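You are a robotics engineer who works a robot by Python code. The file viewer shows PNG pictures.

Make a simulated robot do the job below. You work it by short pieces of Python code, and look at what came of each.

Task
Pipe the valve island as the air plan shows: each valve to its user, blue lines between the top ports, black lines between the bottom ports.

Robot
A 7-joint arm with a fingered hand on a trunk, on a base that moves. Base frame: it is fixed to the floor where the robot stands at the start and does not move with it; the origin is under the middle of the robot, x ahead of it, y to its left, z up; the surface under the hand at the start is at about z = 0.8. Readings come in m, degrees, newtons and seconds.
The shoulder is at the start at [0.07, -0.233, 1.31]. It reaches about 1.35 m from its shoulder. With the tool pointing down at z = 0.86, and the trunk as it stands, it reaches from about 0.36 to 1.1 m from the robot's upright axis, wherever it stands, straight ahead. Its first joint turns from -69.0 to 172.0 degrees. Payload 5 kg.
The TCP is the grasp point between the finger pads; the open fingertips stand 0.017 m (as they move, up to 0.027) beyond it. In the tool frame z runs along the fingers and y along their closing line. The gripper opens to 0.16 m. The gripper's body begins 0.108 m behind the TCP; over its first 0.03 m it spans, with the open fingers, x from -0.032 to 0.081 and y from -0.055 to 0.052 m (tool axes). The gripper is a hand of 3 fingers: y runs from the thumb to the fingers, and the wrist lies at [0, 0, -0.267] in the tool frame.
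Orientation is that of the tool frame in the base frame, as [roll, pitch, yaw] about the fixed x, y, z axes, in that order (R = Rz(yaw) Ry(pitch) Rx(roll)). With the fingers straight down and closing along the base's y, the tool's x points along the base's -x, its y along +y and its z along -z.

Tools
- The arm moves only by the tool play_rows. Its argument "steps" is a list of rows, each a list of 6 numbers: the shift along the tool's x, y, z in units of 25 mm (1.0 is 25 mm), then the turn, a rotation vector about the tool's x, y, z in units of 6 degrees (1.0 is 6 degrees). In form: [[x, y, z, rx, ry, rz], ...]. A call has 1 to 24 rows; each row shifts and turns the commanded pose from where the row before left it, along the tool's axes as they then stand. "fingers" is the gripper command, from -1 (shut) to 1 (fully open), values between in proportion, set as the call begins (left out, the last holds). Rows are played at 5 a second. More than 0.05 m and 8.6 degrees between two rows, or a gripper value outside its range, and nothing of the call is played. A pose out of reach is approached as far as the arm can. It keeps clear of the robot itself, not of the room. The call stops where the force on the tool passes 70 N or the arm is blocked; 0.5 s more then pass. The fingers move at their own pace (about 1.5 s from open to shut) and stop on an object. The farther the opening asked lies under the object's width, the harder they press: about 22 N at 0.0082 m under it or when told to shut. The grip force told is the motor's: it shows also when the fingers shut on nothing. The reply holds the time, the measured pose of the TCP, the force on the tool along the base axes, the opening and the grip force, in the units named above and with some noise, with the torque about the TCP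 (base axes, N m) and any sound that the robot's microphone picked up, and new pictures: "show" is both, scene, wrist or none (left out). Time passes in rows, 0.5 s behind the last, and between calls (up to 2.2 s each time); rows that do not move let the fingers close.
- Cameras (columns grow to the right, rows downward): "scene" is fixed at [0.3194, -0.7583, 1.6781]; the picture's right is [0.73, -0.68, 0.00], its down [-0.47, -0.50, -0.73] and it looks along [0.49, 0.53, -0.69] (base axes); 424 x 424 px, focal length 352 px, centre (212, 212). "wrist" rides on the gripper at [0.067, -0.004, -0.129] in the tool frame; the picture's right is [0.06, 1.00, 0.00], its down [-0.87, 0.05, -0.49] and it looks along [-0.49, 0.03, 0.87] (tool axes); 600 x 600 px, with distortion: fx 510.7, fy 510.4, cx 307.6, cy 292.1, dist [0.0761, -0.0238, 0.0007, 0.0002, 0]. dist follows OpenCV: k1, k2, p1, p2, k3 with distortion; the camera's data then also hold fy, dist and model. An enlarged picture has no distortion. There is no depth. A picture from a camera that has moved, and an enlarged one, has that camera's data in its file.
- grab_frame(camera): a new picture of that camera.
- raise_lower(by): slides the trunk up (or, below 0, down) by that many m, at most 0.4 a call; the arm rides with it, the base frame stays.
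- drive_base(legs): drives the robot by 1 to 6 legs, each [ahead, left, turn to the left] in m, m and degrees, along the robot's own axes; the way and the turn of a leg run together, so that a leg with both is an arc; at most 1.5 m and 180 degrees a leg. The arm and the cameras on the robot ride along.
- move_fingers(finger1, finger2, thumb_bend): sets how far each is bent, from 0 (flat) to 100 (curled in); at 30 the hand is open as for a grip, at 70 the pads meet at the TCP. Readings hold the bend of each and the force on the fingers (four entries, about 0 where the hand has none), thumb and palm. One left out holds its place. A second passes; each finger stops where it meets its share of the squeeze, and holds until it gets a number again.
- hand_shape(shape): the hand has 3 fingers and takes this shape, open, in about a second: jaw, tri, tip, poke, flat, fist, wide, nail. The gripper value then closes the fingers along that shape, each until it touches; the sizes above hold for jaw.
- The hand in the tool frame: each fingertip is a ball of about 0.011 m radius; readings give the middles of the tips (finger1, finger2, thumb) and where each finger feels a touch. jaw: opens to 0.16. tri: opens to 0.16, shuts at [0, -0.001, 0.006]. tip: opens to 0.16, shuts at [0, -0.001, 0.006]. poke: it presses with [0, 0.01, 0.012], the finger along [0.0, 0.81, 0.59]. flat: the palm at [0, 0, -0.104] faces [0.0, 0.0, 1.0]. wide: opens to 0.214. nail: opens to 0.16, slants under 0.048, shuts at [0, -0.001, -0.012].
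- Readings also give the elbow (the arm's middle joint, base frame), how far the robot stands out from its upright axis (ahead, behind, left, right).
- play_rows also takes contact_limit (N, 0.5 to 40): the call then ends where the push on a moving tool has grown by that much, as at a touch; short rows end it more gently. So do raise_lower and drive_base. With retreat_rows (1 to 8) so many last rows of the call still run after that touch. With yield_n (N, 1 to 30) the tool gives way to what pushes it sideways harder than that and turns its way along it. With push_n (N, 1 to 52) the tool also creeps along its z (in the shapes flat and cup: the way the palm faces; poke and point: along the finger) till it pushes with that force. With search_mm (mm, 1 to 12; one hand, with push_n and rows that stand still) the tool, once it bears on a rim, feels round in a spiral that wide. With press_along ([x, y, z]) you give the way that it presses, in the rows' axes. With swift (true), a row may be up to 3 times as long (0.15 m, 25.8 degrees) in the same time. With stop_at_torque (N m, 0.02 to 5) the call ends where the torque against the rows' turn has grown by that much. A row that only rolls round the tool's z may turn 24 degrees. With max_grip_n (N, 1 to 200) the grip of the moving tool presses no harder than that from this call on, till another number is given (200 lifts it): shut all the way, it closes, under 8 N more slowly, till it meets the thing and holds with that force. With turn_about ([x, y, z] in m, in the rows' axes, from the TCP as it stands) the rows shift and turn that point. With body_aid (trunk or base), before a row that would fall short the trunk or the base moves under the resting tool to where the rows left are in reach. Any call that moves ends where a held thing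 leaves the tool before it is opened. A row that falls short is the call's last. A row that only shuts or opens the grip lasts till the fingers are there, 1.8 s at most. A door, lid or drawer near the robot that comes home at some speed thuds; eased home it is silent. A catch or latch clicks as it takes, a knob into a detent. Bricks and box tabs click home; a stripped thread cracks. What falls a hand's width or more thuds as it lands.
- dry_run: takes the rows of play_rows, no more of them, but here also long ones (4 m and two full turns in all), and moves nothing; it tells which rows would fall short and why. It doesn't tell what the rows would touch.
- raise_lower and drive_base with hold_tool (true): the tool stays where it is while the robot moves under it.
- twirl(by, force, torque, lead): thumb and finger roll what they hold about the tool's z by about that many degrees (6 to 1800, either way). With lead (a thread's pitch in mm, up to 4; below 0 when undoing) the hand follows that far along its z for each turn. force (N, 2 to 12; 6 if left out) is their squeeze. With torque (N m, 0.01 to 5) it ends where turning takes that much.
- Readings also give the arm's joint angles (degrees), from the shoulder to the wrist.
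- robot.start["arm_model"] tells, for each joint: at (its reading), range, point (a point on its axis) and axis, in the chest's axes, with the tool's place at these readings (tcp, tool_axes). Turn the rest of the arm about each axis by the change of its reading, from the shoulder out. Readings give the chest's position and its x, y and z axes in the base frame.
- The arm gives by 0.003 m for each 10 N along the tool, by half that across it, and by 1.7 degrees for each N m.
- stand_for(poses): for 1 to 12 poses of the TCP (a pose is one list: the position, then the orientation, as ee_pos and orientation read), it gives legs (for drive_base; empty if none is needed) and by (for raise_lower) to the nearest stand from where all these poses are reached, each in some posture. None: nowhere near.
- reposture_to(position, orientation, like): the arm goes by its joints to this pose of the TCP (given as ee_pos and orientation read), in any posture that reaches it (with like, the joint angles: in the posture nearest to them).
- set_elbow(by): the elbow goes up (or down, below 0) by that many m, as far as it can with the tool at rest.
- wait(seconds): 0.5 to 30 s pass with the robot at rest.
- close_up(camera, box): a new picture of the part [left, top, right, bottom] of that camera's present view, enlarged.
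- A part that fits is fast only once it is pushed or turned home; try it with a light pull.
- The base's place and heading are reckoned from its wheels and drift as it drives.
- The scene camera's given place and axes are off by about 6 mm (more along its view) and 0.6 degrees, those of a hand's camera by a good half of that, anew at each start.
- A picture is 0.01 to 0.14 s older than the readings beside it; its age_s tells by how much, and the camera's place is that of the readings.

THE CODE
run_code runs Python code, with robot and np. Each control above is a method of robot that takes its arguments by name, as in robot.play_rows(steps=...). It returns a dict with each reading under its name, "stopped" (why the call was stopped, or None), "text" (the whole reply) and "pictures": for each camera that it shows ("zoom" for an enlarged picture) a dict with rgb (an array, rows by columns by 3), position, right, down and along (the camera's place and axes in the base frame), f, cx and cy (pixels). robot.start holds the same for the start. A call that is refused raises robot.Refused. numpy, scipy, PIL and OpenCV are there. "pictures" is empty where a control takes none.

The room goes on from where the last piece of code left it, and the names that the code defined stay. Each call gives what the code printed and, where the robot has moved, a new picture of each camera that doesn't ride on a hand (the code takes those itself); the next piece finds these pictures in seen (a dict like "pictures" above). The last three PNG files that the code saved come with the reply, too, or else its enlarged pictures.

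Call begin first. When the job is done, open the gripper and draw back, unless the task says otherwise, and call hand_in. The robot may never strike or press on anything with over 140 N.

Request:
begin()

```text
The code runs in /workdir/runs/start0.
t: 0.0
ee_pos: [0.6744, -0.1626, 1.3123]
orientation: [179.9, 0.0, -180.0]
ft_force: [0.8, 1.1, 0.0]
ft_torque: [0.04, 0.01, 0.0]
finger_gap: 0.1598
grasp_force: 0.0
shape: jaw
bend: [30.0, 30.0, 30.0]
finger forces: [0.0, 0.0, 0.1, 0.0, 0.0, 0.0]
fingertips: [[0.0154, 0.0904, 0.0074], [-0.0147, 0.0901, 0.0074], [0.0001, -0.0921, 0.0063]]
joint angles: [138.7, 32.8, -113.3, 107.8, -83.7, 39.2, 68.7]
elbow: [0.4058, -0.5103, 1.6679]
trunk travel left (down, up): [-0.7, 0.24]
robot x, y, heading: [0.0029, 0.0009, 0.2]
stands out: [0.738, 0.28, 0.28, 0.605]
chest position: [0.0051, -0.0044, 1.3093]
chest axes: [[1.0, 0.0, -0.004], [0.0, 1.0, 0.0035], [0.004, -0.0035, 1.0]]
at 0 s; pictures: scene
```

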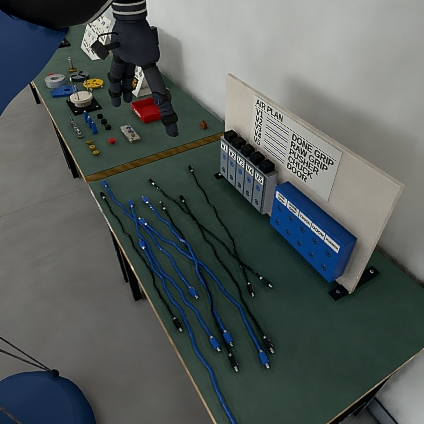

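```python
import numpy as np, cv2
from PIL import Image
print(robot.start.keys())
print(robot.start['arm_model'])
def save(p,name):
    Image.fromarray(p['rgb']).save(name)
r=robot.close_up(camera='scene',box=[210,70,370,230]); print(r['text']); save(r['pictures']['zoom'],'a.png'); print(r['pictures']['zoom']['rgb'].shape)
r=robot.close_up(camera='scene',box=[80,150,330,400]); save(r['pictures']['zoom'],'b.png')
r=robot.grab_frame(camera='wrist'); save(r['pictures']['wrist'],'c.png'); print({k:v for k,v in r['pictures']['wrist'].items() if k!='rgb'})
```

```text
dict_keys(['stopped', 'text', 't', 'ee_pos', 'orientation', 'ft_force', 'ft_torque', 'finger_gap', 'grasp_force', 'shape', 'bend', 'finger forces', 'fingertips', 'joint angles', 'elbow', 'trunk travel left (down, up)', 'robot x, y, heading', 'stands out', 'chest position', 'chest axes', 'pictures', 'arm_model'])
{'at': [138.67, 32.77, -113.28, 107.79, -83.69, 39.24, 68.75], 'range': [[-66.0, 170.0], [-23.0, 147.0], [-147.0, 147.0], [2.0, 144.0], [-84.0, 84.0], [-115.0, 115.0], [-172.0, 172.0]], 'point': [[0.0648, -0.1407, 0.0013], [0.0648, -0.2286, 0.0016], [0.158, -0.3194, 0.1087], [0.3988, -0.5022, 0.3627], [0.6065, -0.1307, 0.3497], [0.6626, -0.1527, 0.2773], [0.663, -0.1531, 0.2223]], 'axis': [[0.0, -1.0, 0.0035], [0.7535, -0.0023, -0.6575], [0.5528, -0.5391, 0.6355], [-0.5515, 0.335, 0.764], [0.7172, -0.2772, 0.6393], [0.3628, 0.9319, -0.0029], [0.0071, -0.0059, -1.0]], 'slides': [False, False, False, False, False, False, False], 'tcp': [0.6645, -0.1543, 0.0106], 'tool_axes': [[-1.0, 0.0003, -0.0071], [0.0003, 1.0, -0.0059], [0.0071, -0.0059, -1.0]]}
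2.65 times; it has an f, cx and cy of its own
(424, 424, 3)
{'position': array([ 0.6081, -0.1663,  1.443 ]), 'right': array([-0.0616,  0.9981,  0.0011]), 'down': array([0.869 , 0.0532, 0.4919]), 'along': array([ 0.4908,  0.0312, -0.8707]), 'f': 510.7, 'cx': 307.6, 'cy': 292.1, 'fy': 510.4, 'dist': array([ 0.0761, -0.0238,  0.0007,  0.0002,  0.    ]), 'model': 'radial', 'age_s': 0.029}
at 0 s; pictures: a.png, b.png, c.png
```

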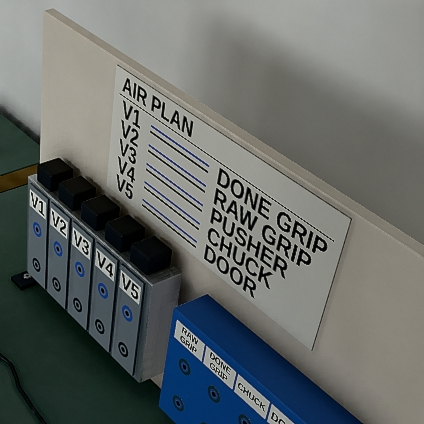

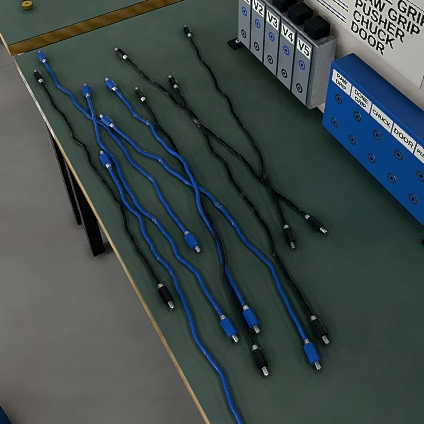

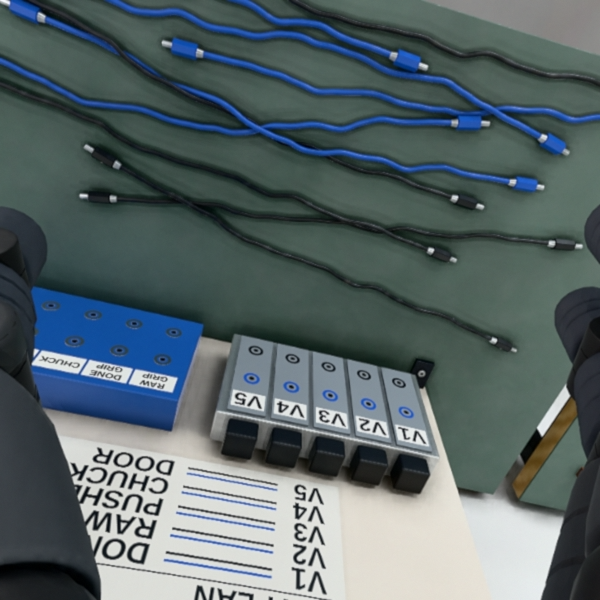

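```python
def zoom(cam,box,name,rot=False):
    r=robot.close_up(camera=cam,box=box); p=r['pictures']['zoom']
    im=p['rgb']
    if rot: im=im[::-1,::-1]
    Image.fromarray(np.ascontiguousarray(im)).save(name); return p
p1=zoom('wrist',[0,250,350,600],'a.png',True)
p2=zoom('scene',[255,170,375,290],'b.png')
p3=zoom('scene',[70,160,334,424],'c.png')
print(p1['rgb'].shape,{k:v for k,v in p1.items() if k!='rgb'})
print({k:v for k,v in robot.start['pictures']['scene'].items() if k!='rgb'})
```

```text
(600, 600, 3) {'position': array([ 0.6081, -0.1663,  1.443 ]), 'right': array([-0.0616,  0.9981,  0.0011]), 'down': array([0.869 , 0.0532, 0.4919]), 'along': array([ 0.4908,  0.0312, -0.8707]), 'f': 893.6, 'cx': 525.8, 'cy': 73.9, 'age_s': 0.029}
{'position': array([ 0.3194, -0.7583,  1.6781]), 'right': array([ 0.7338, -0.6794,  0.    ]), 'down': array([-0.4674, -0.5048, -0.7257]), 'along': array([ 0.493 ,  0.5325, -0.688 ]), 'f': 351.5, 'cx': 212.0, 'cy': 212.0, 'age_s': 0.074}
at 0 s; pictures: a.png, b.png, c.png
```

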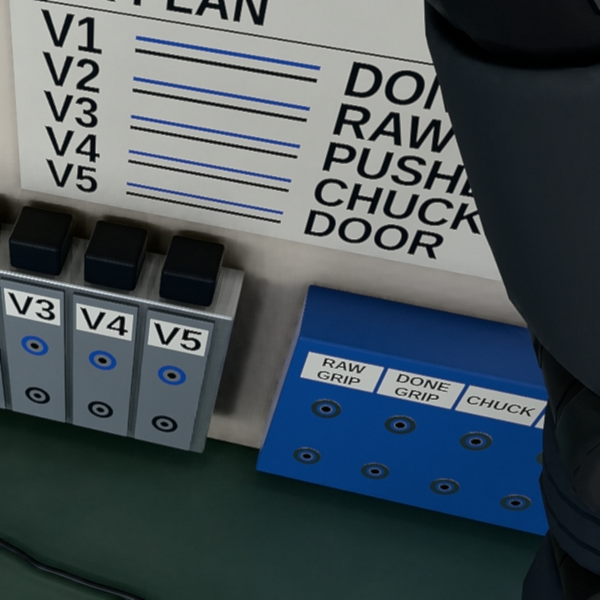

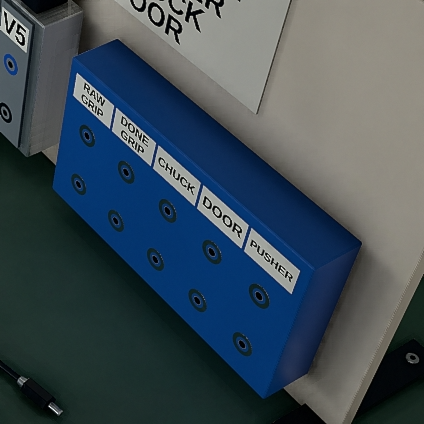

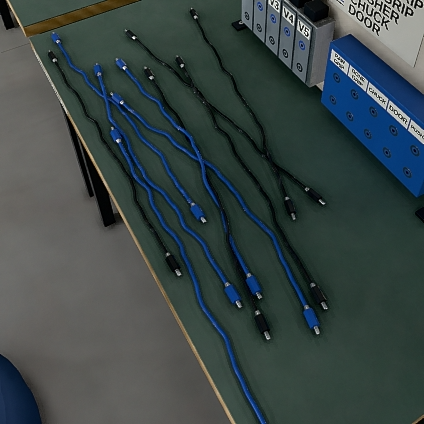

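```python
from scipy.spatial.transform import Rotation as Rot
np.set_printoptions(precision=4,suppress=True,linewidth=160)
def ray(p,u,v):
    if 'dist' in p and p.get('dist') is not None:
        K=np.array([[p['f'],0,p['cx']],[0,p.get('fy',p['f']),p['cy']],[0,0,1]])
        x,y=cv2.undistortPoints(np.array([[[u,v]]],float),K,np.array(p['dist']))[0,0]
    else:
        x=(u-p['cx'])/p['f']; y=(v-p['cy'])/p['f']
    d=np.array(p['along'])+x*np.array(p['right'])+y*np.array(p['down'])
    return np.array(p['position']),d/np.linalg.norm(d)
def proj(p,P):
    P=np.atleast_2d(P)-np.array(p['position'])
    c=np.stack([P@p['right'],P@p['down'],P@p['along']],1)
    x=c[:,0]/c[:,2]; y=c[:,1]/c[:,2]
    if p.get('dist') is not None:
        k1,k2,p1,p2,k3=p['dist']; r2=x*x+y*y; s=1+k1*r2+k2*r2*r2
        x,y=x*s+2*p1*x*y+p2*(r2+2*x*x), y*s+p1*(r2+2*y*y)+2*p2*x*y
    return np.stack([p['cx']+p['f']*x,p['cy']+p.get('fy',p['f'])*y],1)
def onz(p,u,v,z):
    o,d=ray(p,u,v); return o+d*(z-o[2])/d[2]
def tri(rays):
    A=np.zeros((3,3)); b=np.zeros(3)
    for o,d in rays:
        M=np.eye(3)-np.outer(d,d); A+=M; b+=M@o
    P=np.linalg.solve(A,b)
    return P,[float(np.linalg.norm(np.cross(P-o,d))) for o,d in rays]
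S0=robot.start['pictures']['scene']
W0=robot.grab_frame(camera='wrist')['pictures']['wrist']
pa=robot.close_up(camera='scene',box=[210,70,370,230])['pictures']['zoom']
for n,a,b in [('V1t',(37,229),(406,412)),('V1b',(37,265),(399,382)),('V5t',(127,313),(251,378)),('V5b',(123,349),(255,350))]:
    print(n,tri([ray(pa,*a),ray(W0,*b)]))
for n,a,b in [('U1t',(87,135),(162,359)),('U1b',(78,184),(174,332)),('U3t',(167,210),(74,342)),('U3b',(155,259),(94,314))]:
    print(n,tri([ray(p2,*a),ray(W0,*b)]))
for n,a,b in [('blk',(195,15),(500,344)),('blk2',(315,197),(102,157)),('blk3',(291,207),(98,197)),('blu',(199,213),(184,48))]:
    print(n,tri([ray(p3,*a),ray(W0,*b)]))
```

```text
V1t (array([ 1.0624, -0.0127,  0.9493]), [0.006746181700649192, 0.006746181700649496])
V1b (array([ 1.0646, -0.0118,  0.8874]), [0.006934157281179002, 0.006934157281179122])
V5t (array([ 1.0227, -0.2119,  0.9452]), [0.006497139880601519, 0.0064971398806011466])
V5b (array([ 1.0221, -0.2123,  0.887 ]), [0.006435782420021107, 0.00643578242002074])
U1t (array([ 1.001 , -0.3199,  0.9433]), [0.006596089256693143, 0.006596089256693073])
U1b (array([ 1.0017, -0.3192,  0.883 ]), [0.006189302820780265, 0.0061893028207801685])
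U3t (array([ 0.9813, -0.4205,  0.9418]), [0.005639971069318087, 0.005639971069318487])
U3b (array([ 0.9817, -0.4199,  0.8802]), [0.0065449438574205895, 0.00654494385742057])
blk (array([1.0322, 0.1406, 0.8258]), [0.005730272697556135, 0.005730272697556381])
blk2 (array([ 0.8153, -0.4165,  0.8201]), [0.0284350273702974, 0.02843502737029716])
blk3 (array([ 0.8196, -0.4077,  0.8191]), [0.018671637669256985, 0.018671637669256995])
blu (array([ 0.6674, -0.3   ,  0.8136]), [0.004128266946840949, 0.004128266946840835])
at 0 s; pictures: 009_zoom.png
```

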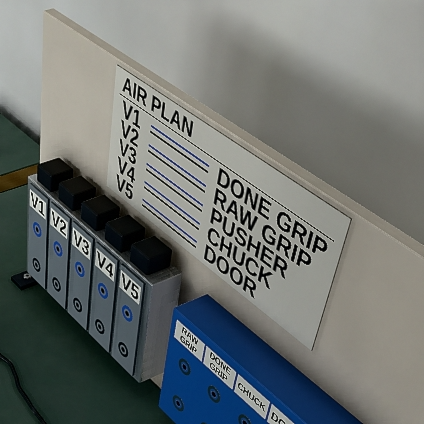

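```python
LAST=robot.start
def RM(o): return Rot.from_euler('xyz',o,degrees=True).as_matrix()
def EU(R): return Rot.from_matrix(R).as_euler('xyz',degrees=True)
def cur():
    return np.array(LAST['ee_pos'],float),RM(LAST['orientation'])
def upd(r):
    global LAST
    if 'ee_pos' in r: LAST=r
    return r
def brief(r,tag=''):
    print(tag,'t',r.get('t'),'p',r.get('ee_pos'),'o',r.get('orientation'),'F',r.get('ft_force'),'gap',r.get('finger_gap'),'g',r.get('grasp_force'),'stop',r.get('stopped'))
def mkrows(p0,R0,p1,R1,step=0.035,ang=7.5,nmin=1):
    rv=Rot.from_matrix(R0.T@R1).as_rotvec()
    n=int(max(nmin,np.ceil(np.linalg.norm(p1-p0)/step),np.ceil(np.degrees(np.linalg.norm(rv))/ang)))
    rows=[];R=R0.copy()
    for i in range(n):
        d=R.T@((p1-p0)/n)
        rows.append(list(map(float,np.r_[d/0.025,np.degrees(rv)/n/6])))
        R=R@Rot.from_rotvec(rv/n).as_matrix()
    return rows
def play(rows,**kw):
    r=None
    for i in range(0,len(rows),24):
        r=upd(robot.play_rows(steps=rows[i:i+24],**kw))
        if r['stopped']: break
    return r
def goto(p1,R1=None,step=0.035,ang=7.5,nmin=1,quiet=False,**kw):
    p0,R0=cur()
    if R1 is None: R1=R0
    r=play(mkrows(p0,R0,np.array(p1,float),R1,step,ang,nmin),**kw)
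    if not quiet or r['stopped']: brief(r)
    return r
def TR(yaw,tilt):
    # tool orientation: fingers lean by tilt toward heading yaw; camera on the rear/lower side
    return Rot.from_euler('z',yaw,degrees=True).as_matrix()@Rot.from_euler('y',-tilt,degrees=True).as_matrix()@np.diag([-1.,1,-1])
def wrist():
    return robot.grab_frame(camera='wrist')['pictures']['wrist']
def dry(p1,R1,p0=None,R0=None):
    if p0 is None: p0,R0=cur()
    rows=mkrows(p0,R0,np.array(p1,float),R1,0.1,15)
    r=robot.dry_run(steps=rows); print(r['text']); return r
print(TR(0,30))
dry([0.68,-0.16,1.25],TR(0,-20))
dry([0.68,0.1,1.25],TR(0,-20))
dry([0.62,-0.55,1.25],TR(0,-20))
```

```text
[[-0.866  0.     0.5  ]
 [ 0.     1.     0.   ]
 [-0.5    0.    -0.866]]
every row is in reach
fingertips at the last pose, as now bent (base frame): [[0.663, -0.07, 1.25], [0.691, -0.07, 1.24], [0.677, -0.252, 1.247]]
every row is in reach
fingertips at the last pose, as now bent (base frame): [[0.663, 0.19, 1.25], [0.691, 0.19, 1.24], [0.678, 0.008, 1.247]]
would fall short: row 3, 4 (row 3: joint 3, 5 at its end (1 is at the shoulder); short by 0.044 m and 2.0 degrees; another posture of the arm reaches the last pose; with body_aid the robot looks for a place from which the rows are in reach)
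fingertips at the last pose, as now bent (base frame): [[0.603, -0.46, 1.251], [0.631, -0.46, 1.241], [0.617, -0.642, 1.248]]
at 0 s; pictures: scene
```

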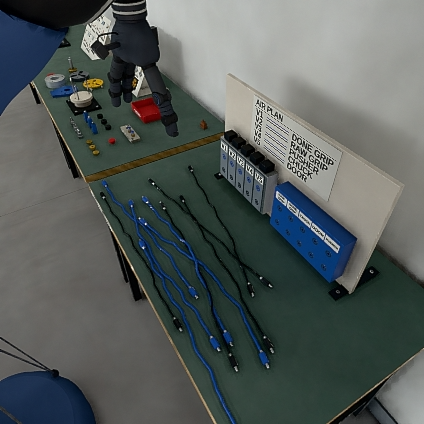

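```python
V=[]
goto([0.62,0.12,1.22],TR(0,-12)); V.append(wrist()); 
goto([0.60,-0.2,1.22],TR(0,-12)); V.append(wrist()); 
dry([0.55,-0.55,1.2],TR(0,-5))
for i,n in enumerate('ab'): save(V[i],n+'.png')
print(LAST['joint angles'])
```

```text
t 3.2 p [0.6198, 0.1201, 1.2215] o [180.0, -12.1, -179.9] F [0.7, -0.4, 0.8] gap 0.1599 g 0.1 stop None
 t 5.7 p [0.5987, -0.1992, 1.2205] o [179.7, -12.1, -179.9] F [0.0, -1.0, -0.1] gap 0.1599 g 0.1 stop None
would fall short: row 3, 4 (row 3: joint 3, 5 at its end (1 is at the shoulder); short by 0.004 m and 0.0 degrees; another posture of the arm reaches the last pose; with body_aid the robot looks for a place from which the rows are in reach)
fingertips at the last pose, as now bent (base frame): [[0.534, -0.46, 1.197], [0.564, -0.461, 1.194], [0.549, -0.642, 1.198]]
[140.8, 35.0, -125.4, 117.3, -73.2, 45.7, 73.1]
at 6 s; pictures: scene, a.png, b.png
```

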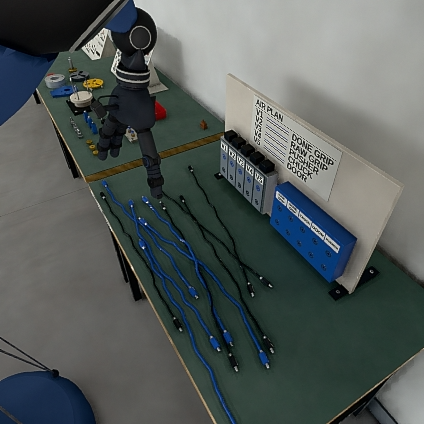

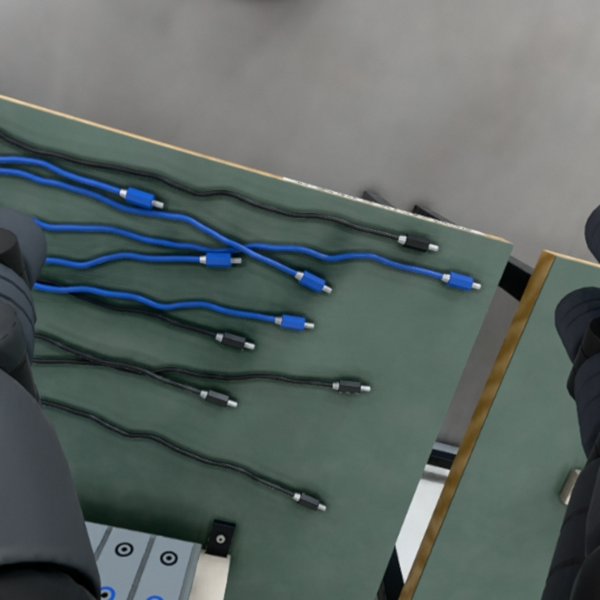

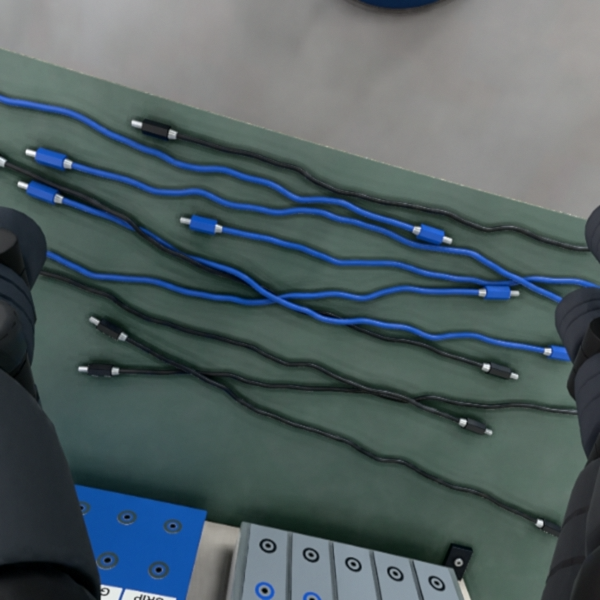

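```python
goto([0.57,-0.56,1.15],TR(-8,-5)); V.append(wrist()); save(V[2],'a.png'); print(LAST['joint angles'],LAST['elbow'])
def ortho(p,z=0.81,x0=0.35,x1=1.15,y0=-0.95,y1=0.4,res=0.001):
    xs=np.arange(x1,x0,-res); ys=np.arange(y1,y0,-res)
    X,Y=np.meshgrid(xs,ys,indexing='ij')
    P=np.stack([X.ravel(),Y.ravel(),np.full(X.size,z)],1)
    uv=proj(p,P).astype(np.float32)
    c=(P-p['position']); dep=c@p['along']; rr=np.hypot(c@p['right'],c@p['down'])/np.maximum(dep,1e-6)
    uv[(dep<=0)|(rr>1.2)]=-10
    return cv2.remap(p['rgb'],uv[:,0].reshape(X.shape),uv[:,1].reshape(X.shape),cv2.INTER_CUBIC)
Image.fromarray(ortho(V[1])).save('b.png')
Image.fromarray(ortho(V[2])).save('c.png')
```

```text
t 8.7 p [0.5751, -0.4879, 1.1647] o [-179.7, -6.1, 173.7] F [-0.2, -0.6, 0.8] gap 0.1599 g 0.1 stop None
[153.5, 58.4, -146.3, 117.5, -83.9, 30.4, 50.3] [0.2361, -0.7015, 1.5745]
at 9 s; pictures: scene, a.png, b.png, c.png
```

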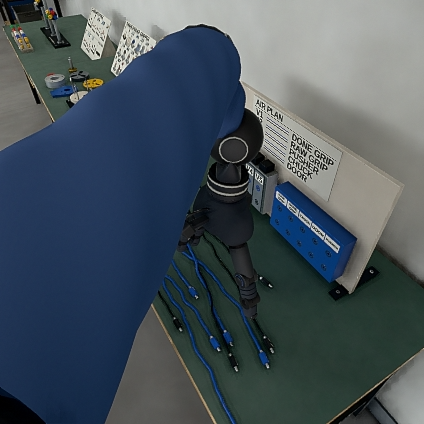

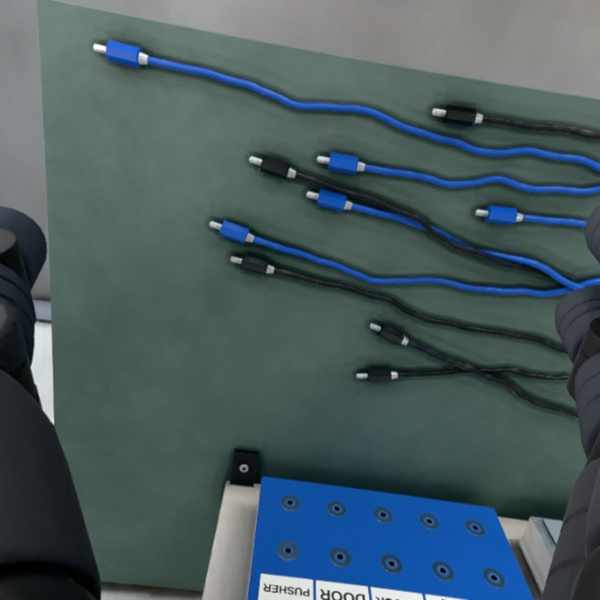

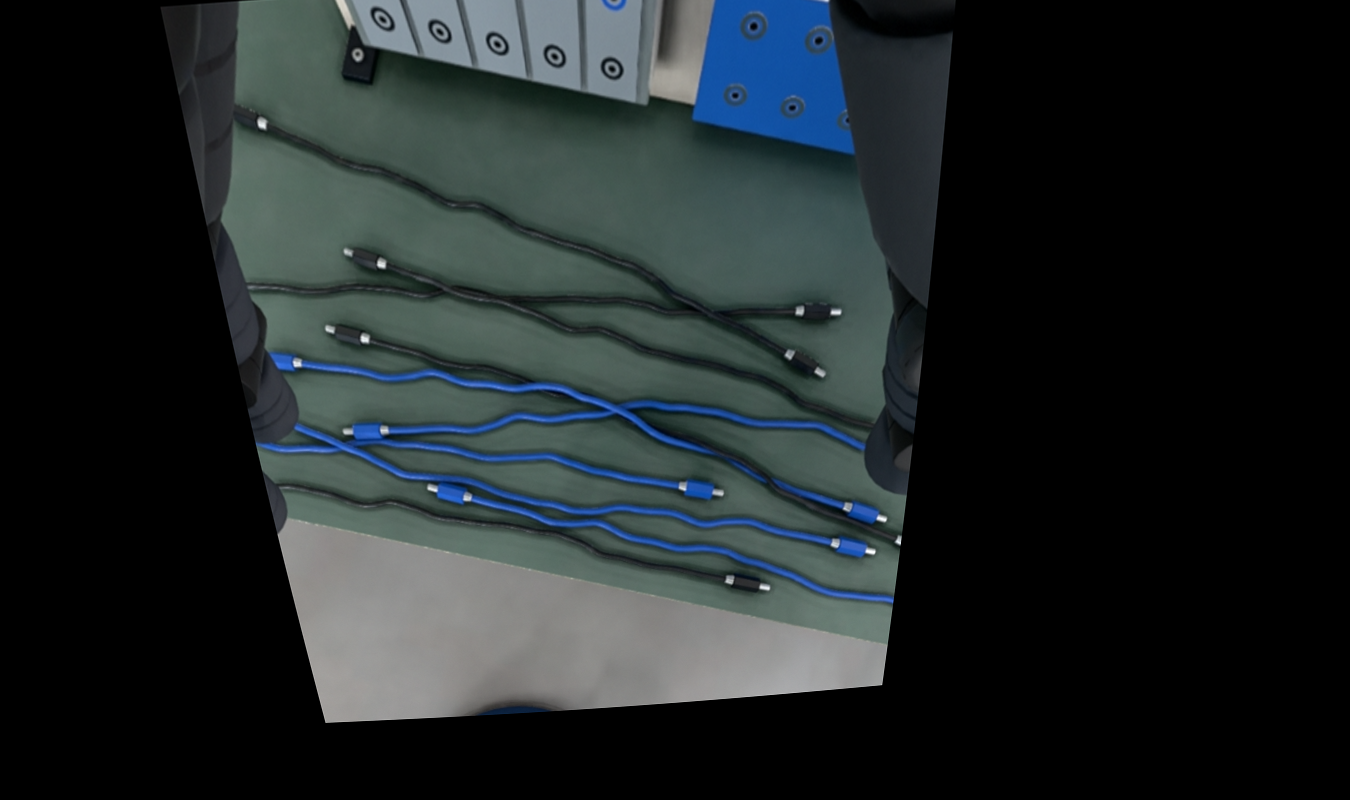

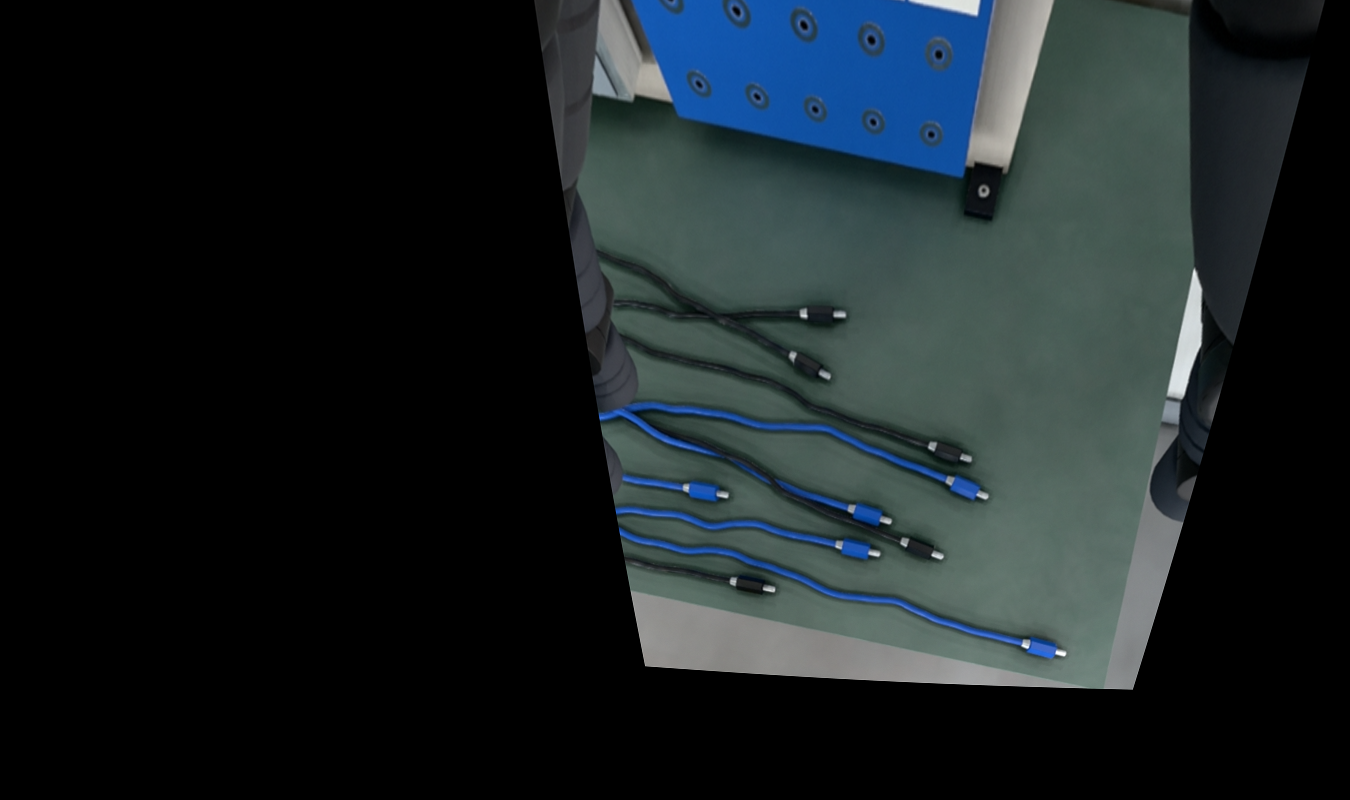

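```python
goto([0.7,-0.2,1.1],TR(0,0))
Z=[0,0,0,0,0,0]
ims=[]
for sh in ['jaw','tri','tip','nail']:
    r=upd(robot.hand_shape(shape=sh))
    for f in [-0.5,-0.8,-1]:
        r=upd(robot.play_rows(steps=[Z]*4,fingers=f))
        print(sh,f,r['finger_gap'],r['bend'],r['fingertips'])
        if f==-0.8: ims.append(wrist()['rgb'])
Image.fromarray(np.vstack([np.hstack(ims[:2]),np.hstack(ims[2:])])).save('a.png')
print(r['text'])
```

```text
t 11.1 p [0.702, -0.2001, 1.1006] o [180.0, -0.2, 179.4] F [0.4, 1.0, 0.8] gap 0.1599 g 0.1 stop None
jaw -0.5 0.0407 [60.0, 60.0, 60.0] [[0.015, 0.0297, 0.0066], [-0.015, 0.0299, 0.0062], [0.0, -0.0324, 0.0046]]
jaw -0.8 0.0166 [66.0, 66.0, 66.0] [[0.0148, 0.0173, 0.0059], [-0.0143, 0.018, 0.0061], [-0.0004, -0.0199, 0.0052]]
jaw -1 0.0 [72.0, 72.0, 72.0] [[0.0146, 0.003, 0.0056], [-0.0146, 0.0021, 0.0053], [-0.0011, -0.0064, 0.0039]]
tri -0.5 0.0402 [60.0, 60.0, 60.0] [[0.015, 0.0305, 0.0059], [-0.0151, 0.03, 0.0062], [-0.0002, -0.0318, 0.0047]]
tri -0.8 0.0161 [66.0, 66.0, 66.0] [[0.0149, 0.0182, 0.006], [-0.0143, 0.0176, 0.0056], [-0.0001, -0.02, 0.0046]]
tri -1 0.0 [72.0, 72.0, 70.0] [[0.0156, 0.0048, 0.0047], [-0.0148, 0.0058, 0.0048], [-0.0004, -0.0043, 0.0026]]
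tip -0.5 0.0413 [60.0, 60.0, 60.0] [[0.0146, 0.0299, 0.0065], [-0.0149, 0.0304, 0.0063], [0.0004, -0.0321, 0.005]]
tip -0.8 0.0158 [66.0, 66.0, 66.0] [[0.0147, 0.0197, 0.0058], [-0.0153, 0.0187, 0.0049], [-0.0002, -0.0196, 0.0053]]
tip -1 0.0001 [72.0, 72.0, 72.0] [[0.015, 0.0048, 0.0044], [-0.0147, 0.0052, 0.0054], [-0.0001, -0.0038, 0.0022]]
nail -0.5 0.0392 [64.0, 64.0, 50.0] [[0.0149, 0.0315, -0.0115], [-0.0152, 0.0306, -0.0119], [-0.0002, -0.0322, -0.0132]]
nail -0.8 0.0153 [71.0, 71.0, 57.0] [[0.0148, 0.0176, -0.0121], [-0.0153, 0.0173, -0.012], [0.0006, -0.0196, -0.0127]]
nail -1 0.0001 [77.0, 77.0, 85.0] [[0.0152, 0.0038, -0.0134], [-0.0147, 0.0042, -0.0127], [-0.001, -0.007, -0.0149]]
t: 41.1
ee_pos: [0.7019, -0.2004, 1.1005]
orientation: [179.8, 0.0, 179.5]
ft_force: [-0.7, 0.7, 1.0]
mean force: [-0.09, -0.13, 0.14]
ft_torque: [-0.02, 0.0, 0.03]
finger_gap: 0.0001
grasp_force: 22.1
shape: nail
bend: [77.0, 77.0, 85.0]
finger forces: [0.1, 0.1, 0.0, 0.1, 0.0, 0.0]
fingertips: [[0.0152, 0.0038, -0.0134], [-0.0147, 0.0042, -0.0127], [-0.001, -0.007, -0.0149]]
joint angles: [129.7, 34.9, -126.8, 114.3, -66.1, 23.8, 74.5]
elbow: [0.4529, -0.5289, 1.5961]
joints allow a turn about the tool's z of: [100.0, -250.0]
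trunk travel left (down, up): [-0.7, 0.24]
robot x, y, heading: [0.0029, 0.0009, 0.2]
stands out: [0.761, 0.28, 0.28, 0.632]
chest position: [0.0059, -0.0046, 1.31]
chest axes: [[1.0, 0.0, -0.0043], [0.0, 1.0, 0.0038], [0.0043, -0.0038, 1.0]]
at 41 s; pictures: scene, a.png
```

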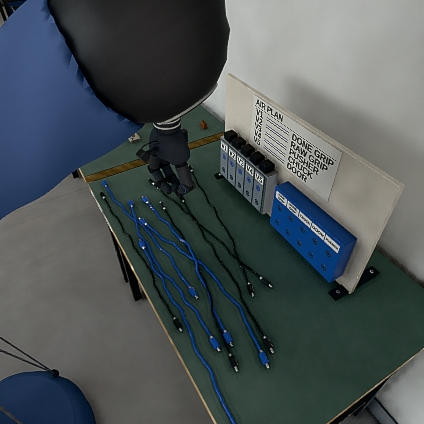

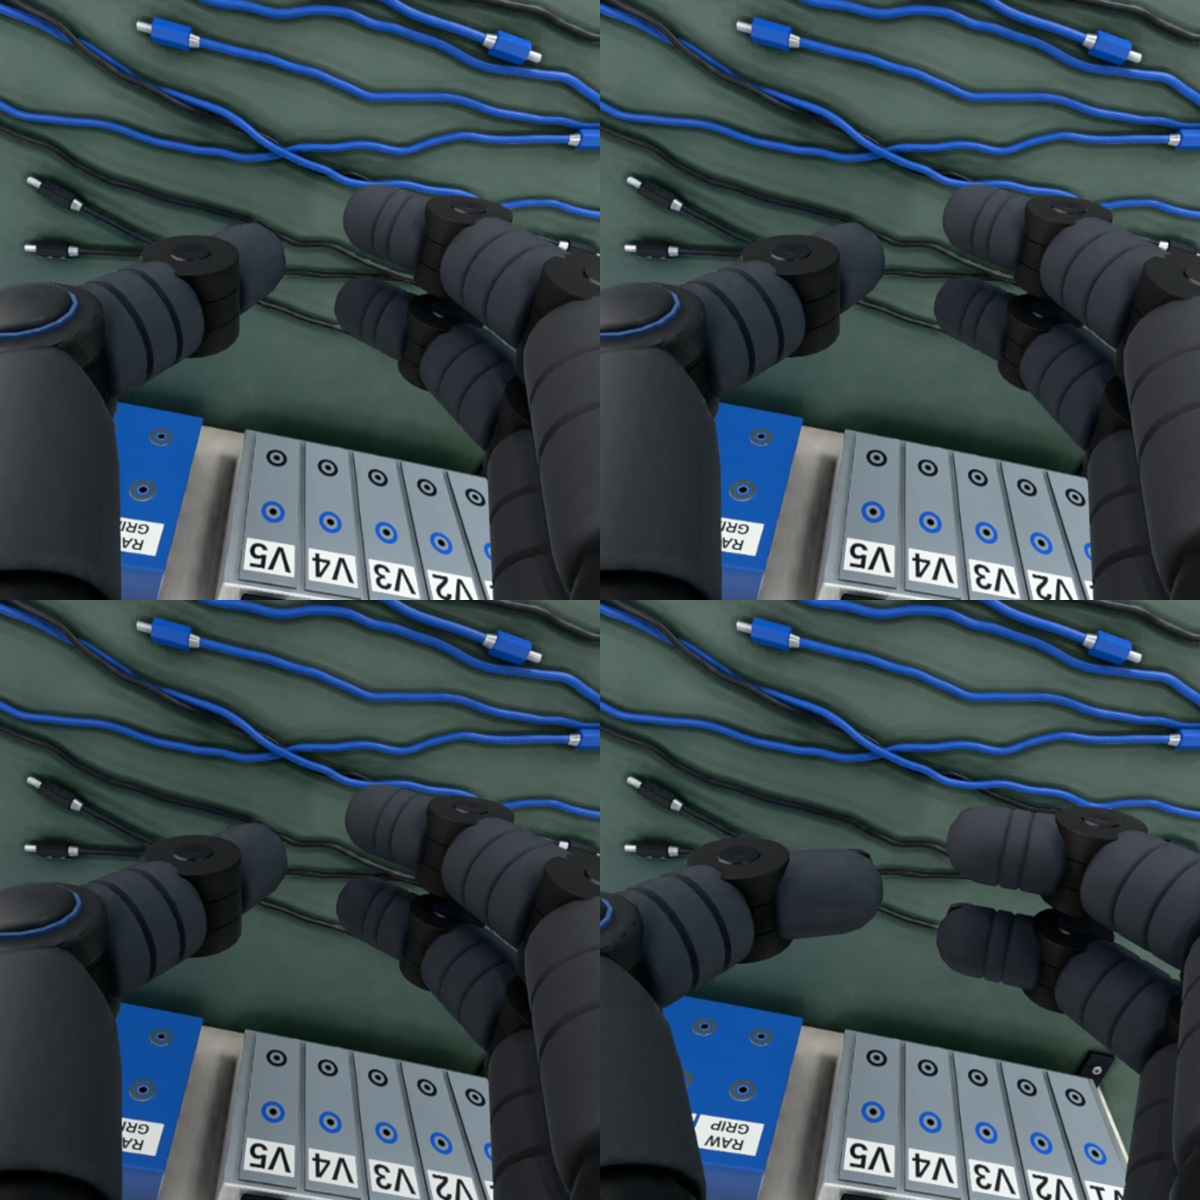

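```python
r=upd(robot.hand_shape(shape='jaw'))
goto([0.86,-0.24,0.95],TR(-11,15))
W1=wrist(); save(W1,'a.png')
uv=proj(W1,[[1.0227,-0.2119,0.915],[1.001,-0.32,0.913]]); print(uv)
def zoomat(P,half=60,name=None,rot=False):
    w=LAST.get('_w') 
    p=wrist(); u,v=proj(p,P)[0]
    u=float(np.clip(u,half,600-half)); v=float(np.clip(v,half,600-half))
    z=robot.close_up(camera='wrist',box=[int(u-half),int(v-half),int(u+half),int(v+half)])['pictures']['zoom']
    if name: Image.fromarray(np.ascontiguousarray(z['rgb'][::-1,::-1] if rot else z['rgb'])).save(name)
    return z
z1=zoomat([1.0227,-0.2119,0.915],75,'b.png')
z2=zoomat([1.001,-0.32,0.913],75,'c.png')
```

```text
t 46.0 p [0.8601, -0.2404, 0.9509] o [-179.5, 14.7, 169.3] F [0.1, 0.3, 0.4] gap 0.159 g 0.0 stop None
[[397.9101 447.074 ]
 [195.3851 431.748 ]]
at 46 s; pictures: scene, a.png, b.png, c.png
```

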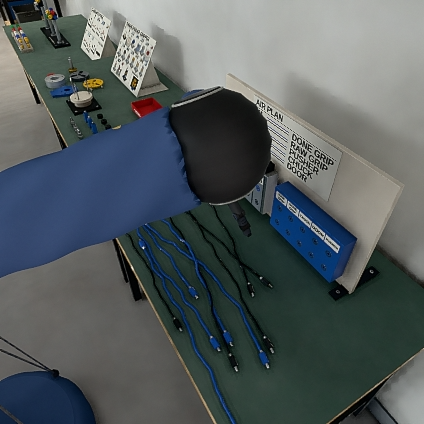

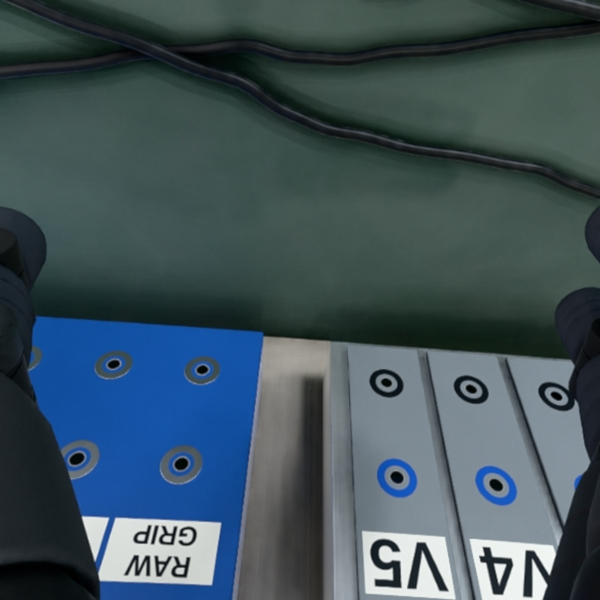

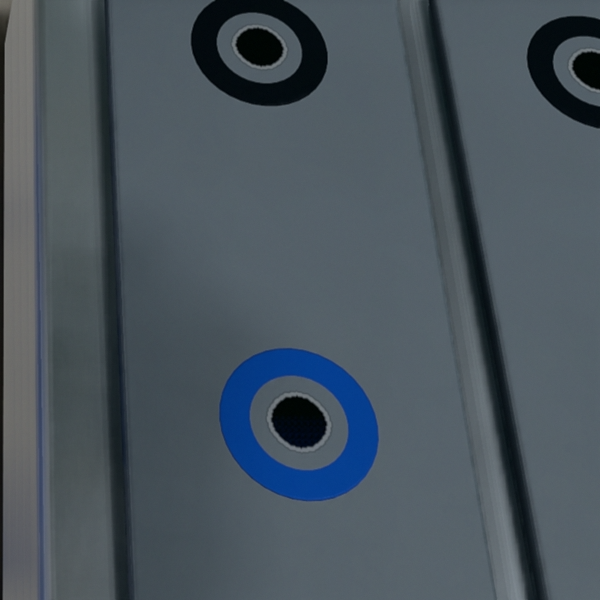

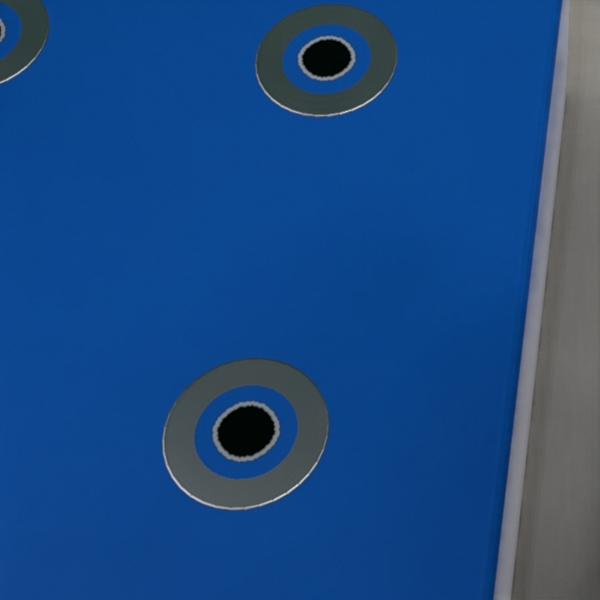

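```python
AM=robot.start['arm_model']
q_at=np.array(AM['at']); QR=np.array(AM['range']); PT=np.array(AM['point']); AX=np.array(AM['axis']); AX/=np.linalg.norm(AX,axis=1)[:,None]
TA=np.array(AM['tool_axes'])
def fk(q,full=False):
    R=np.eye(3); t=np.zeros(3); pts=[]; axs=[]
    for i in range(7):
        pts.append(R@PT[i]+t); axs.append(R@AX[i])
        Ri=Rot.from_rotvec(AX[i]*np.radians(q[i]-q_at[i])).as_matrix()
        t=t+R@(PT[i]-Ri@PT[i]); R=R@Ri
    p=R@np.array(AM['tcp'])+t; Rt=R@TA.T
    return (p,Rt,np.array(pts),np.array(axs)) if full else (p,Rt)
def chest(r=None):
    r=r or LAST
    return np.array(r['chest position']),np.array(r['chest axes']).T
c,C=chest(); p,R=fk(LAST['joint angles']); print(c+C@p,EU(C@R),LAST['ee_pos'],LAST['orientation'],LAST['joint angles'])
for i in range(4):
    r=robot.grab_frame(camera='wrist'); w=r['pictures']['wrist']; print(w['position'],w['along'],w['right'])
print(r.keys())
for i in range(3):
    r=upd(robot.wait(seconds=0.5)); brief(r)
```

```text
[ 0.8573 -0.2372  0.9554] [-179.2915   14.929   169.4857] [0.8601, -0.2404, 0.9509] [-179.5, 14.7, 169.3] [112.2, 34.4, -125.2, 100.7, -61.6, -0.8, 74.7]
[ 0.7632 -0.2246  1.0595] [ 0.6867 -0.1061 -0.7192] [ 0.1272  0.9915 -0.0248]
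[ 0.7632 -0.2246  1.0595] [ 0.6867 -0.1061 -0.7192] [ 0.1272  0.9915 -0.0248]
[ 0.7632 -0.2246  1.0595] [ 0.6867 -0.1061 -0.7192] [ 0.1272  0.9915 -0.0248]
[ 0.7632 -0.2246  1.0595] [ 0.6867 -0.1061 -0.7192] [ 0.1272  0.9915 -0.0248]
dict_keys(['stopped', 'text', 'taken', 'pictures'])
 t 46.5 p [0.8606, -0.2405, 0.9505] o [-179.7, 14.9, 169.4] F [-0.1, 1.1, 0.7] gap 0.159 g 0.0 stop None
 t 47.1 p [0.8604, -0.2405, 0.9508] o [-179.7, 14.9, 169.4] F [-0.1, -0.1, 0.2] gap 0.159 g 0.1 stop None
 t 47.6 p [0.8603, -0.2404, 0.9508] o [-179.7, 14.9, 169.4] F [0.0, 0.0, 0.5] gap 0.159 g 0.0 stop None
at 48 s; pictures: scene
```

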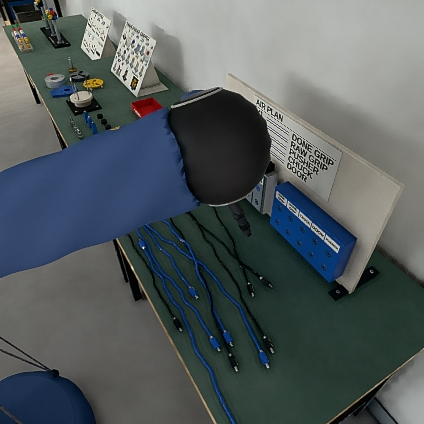

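```python
from scipy import ndimage as ndi
yb=np.radians(-11.3); nB=np.array([np.cos(yb),np.sin(yb),0]); tB=np.array([np.sin(yb),-np.cos(yb),0])  # into the board; to the right
# first guess from W1
def onplane(p,u,v,P0,n):
    o,d=ray(p,u,v); return o+d*((P0-o)@n)/(d@n)
V5b=tri([ray(W1,386,383),ray(W0,255,350),ray(V[1],268,546)]);V5t=tri([ray(W1,397,478),ray(W0,251,378),ray(V[1],265,591)]); U1b=tri([ray(W1,202,370),ray(W0,174,332),ray(V[1],173,525),ray(V[2],475,527)])
print(V5b,V5t,U1b)
PORT={}
for i in range(5):
    PORT['V%db'%(i+1)]=V5b[0]+tB*0.05*(i-4); PORT['V%dt'%(i+1)]=PORT['V%db'%(i+1)]+[0,0,0.06]
    PORT['U%db'%(i+1)]=U1b[0]+tB*0.05*i; PORT['U%dt'%(i+1)]=PORT['U%db'%(i+1)]+[0,0,0.06]
def draw(p,pts,name,col=(255,0,0),rad=3):
    im=p['rgb'].copy()
    for u,v in proj(p,np.array(pts)):
        if abs(u)<5000 and abs(v)<5000: cv2.circle(im,(int(round(u)),int(round(v))),rad,col,1)
    Image.fromarray(im).save(name)
draw(W1,list(PORT.values()),'a.png'); draw(V[2],list(PORT.values()),'b.png')
```

```text
(array([ 1.0279, -0.2123,  0.8683]), [0.0020711308806470076, 8.364097122402632e-05, 0.002153688636542753]) (array([ 1.0267, -0.212 ,  0.9299]), [0.002087853196498891, 0.00016905681306814187, 0.0020568839965341896]) (array([ 1.0004, -0.3212,  0.8709]), [0.002635699585443367, 0.0021370586061597316, 0.0016695069227748913, 0.001593306373460567])
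at 48 s; pictures: a.png, b.png
```

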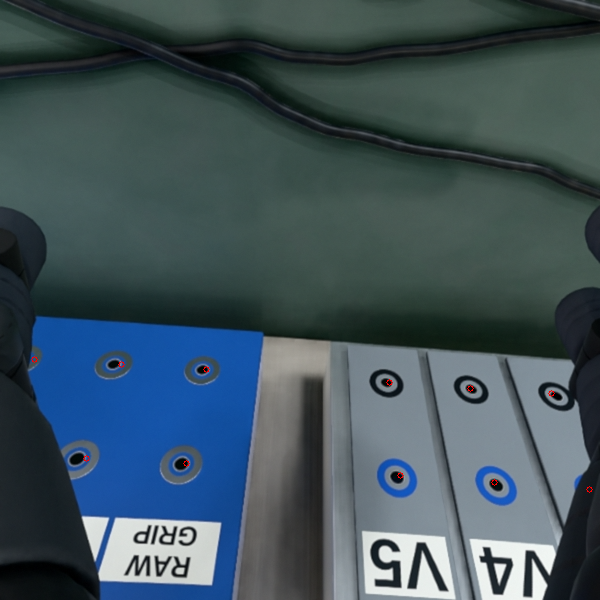

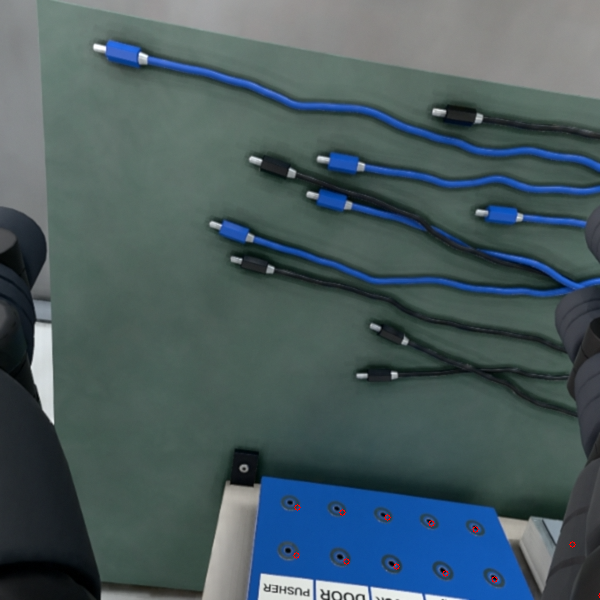

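```python
for i in range(5):
    PORT['V%db'%(i+1)]=V5b[0]+tB*0.052*(i-4); PORT['V%dt'%(i+1)]=PORT['V%db'%(i+1)]+[0,0,0.06]
    PORT['U%db'%(i+1)]=U1b[0]+tB*(0.052*i+0.001); PORT['U%dt'%(i+1)]=PORT['U%db'%(i+1)]+[0,0,0.06]
CAL=[]
def calview():
    w=wrist(); r=upd(robot.wait(seconds=0.5)); w=wrist()
    CAL.append(dict(w=w,r={k:v for k,v in r.items() if k!='pictures'}))
def front(name,d,z): 
    P=PORT[name]-nB*d; P[2]=z; return P
plan=[(front('V4b',0.12,0.93),TR(-11,20)),(front('V2b',0.10,0.92),TR(-11,30)),(front('V1b',0.15,0.95),TR(-35,20)),(front('V4b',0.16,0.93),TR(15,35)),
(front('V5b',0.2,0.92),TR(-11,45)),(front('U2b',0.11,0.93),TR(-11,20)),(front('U4b',0.10,0.92),TR(-11,30)),(front('U2b',0.16,0.95),TR(-40,25)),(front('U5b',0.16,0.95),TR(15,25))]
p0,R0=cur()
for P,R in plan:
    dry(P,R,p0,R0) if False else None
for P,R in plan:
    r=goto(P,R); print('   err',np.linalg.norm(cur()[0]-P),r['joint angles']); calview()
    if r['stopped']: break
im=[cv2.resize(c['w']['rgb'],(400,400)) for c in CAL]
Image.fromarray(np.vstack([np.hstack(im[i:i+3]) for i in (0,3,6)])).save('a.png')
```

```text
t 48.8 p [0.9224, -0.1374, 0.93] o [-179.8, 20.0, 168.8] F [-0.2, 0.2, 0.1] gap 0.1589 g 0.0 stop None
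   err 0.001997121552723917 [107.4, 23.9, -122.7, 92.4, -60.2, -5.2, 78.9]
 t 50.6 p [0.9603, -0.0414, 0.9209] o [180.0, 29.9, 169.1] F [-0.8, 1.2, 0.0] gap 0.1589 g 0.1 stop None
   err 0.0018893436291580956 [104.6, 14.5, -122.5, 88.5, -58.8, -15.3, 84.6]
 t 52.4 p [0.9196, 0.0225, 0.9498] o [179.7, 20.1, 144.7] F [-0.4, -0.1, -0.6] gap 0.1589 g 0.0 stop None
   err 0.00247691405126296 [105.2, 5.7, -117.6, 79.7, -73.2, -0.1, 108.5]
 t 55.4 p [0.8824, -0.1315, 0.9302] o [179.9, 35.3, -165.0] F [1.0, 0.1, -0.5] gap 0.1589 g 0.1 stop None
   err 0.0019408772749291902 [107.3, 35.2, -124.9, 108.9, -41.6, -23.5, 52.3]
 t 57.7 p [0.8318, -0.1737, 0.9209] o [180.0, 44.5, 168.9] F [-0.8, -0.4, 0.0] gap 0.1589 g 0.1 stop None
   err 0.0010676802689974924 [105.7, 29.7, -125.7, 116.8, -63.3, -44.3, 95.5]
 t 59.8 p [0.8847, -0.3518, 0.9303] o [179.7, 20.2, 169.3] F [-0.1, -0.5, 0.1] gap 0.1589 g 0.1 stop None
   err 0.0025883209987227255 [107.8, 45.2, -121.6, 99.1, -60.3, -8.9, 62.8]
 t 61.6 p [0.8714, -0.4559, 0.9195] o [180.0, 29.7, 168.8] F [1.1, -0.2, 0.3] gap 0.1589 g 0.0 stop None
   err 0.0006180972471465222 [108.4, 56.3, -124.6, 103.8, -52.2, -19.7, 54.3]
 t 63.3 p [0.8331, -0.3425, 0.9507] o [179.5, 25.0, 139.9] F [0.5, 0.0, -0.1] gap 0.1589 g 0.0 stop None
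   err 0.0009660529421723849 [108.7, 41.2, -120.2, 106.2, -74.6, -16.1, 103.3]
 t 65.8 p [0.8024, -0.4956, 0.9534] o [-180.0, 25.1, -164.9] F [-0.2, -0.3, -0.3] gap 0.1589 g 0.0 stop None
   err 0.003493206258278819 [110.4, 68.9, -119.9, 106.7, -54.2, -5.7, 20.8]
at 66 s; pictures: scene, a.png
```

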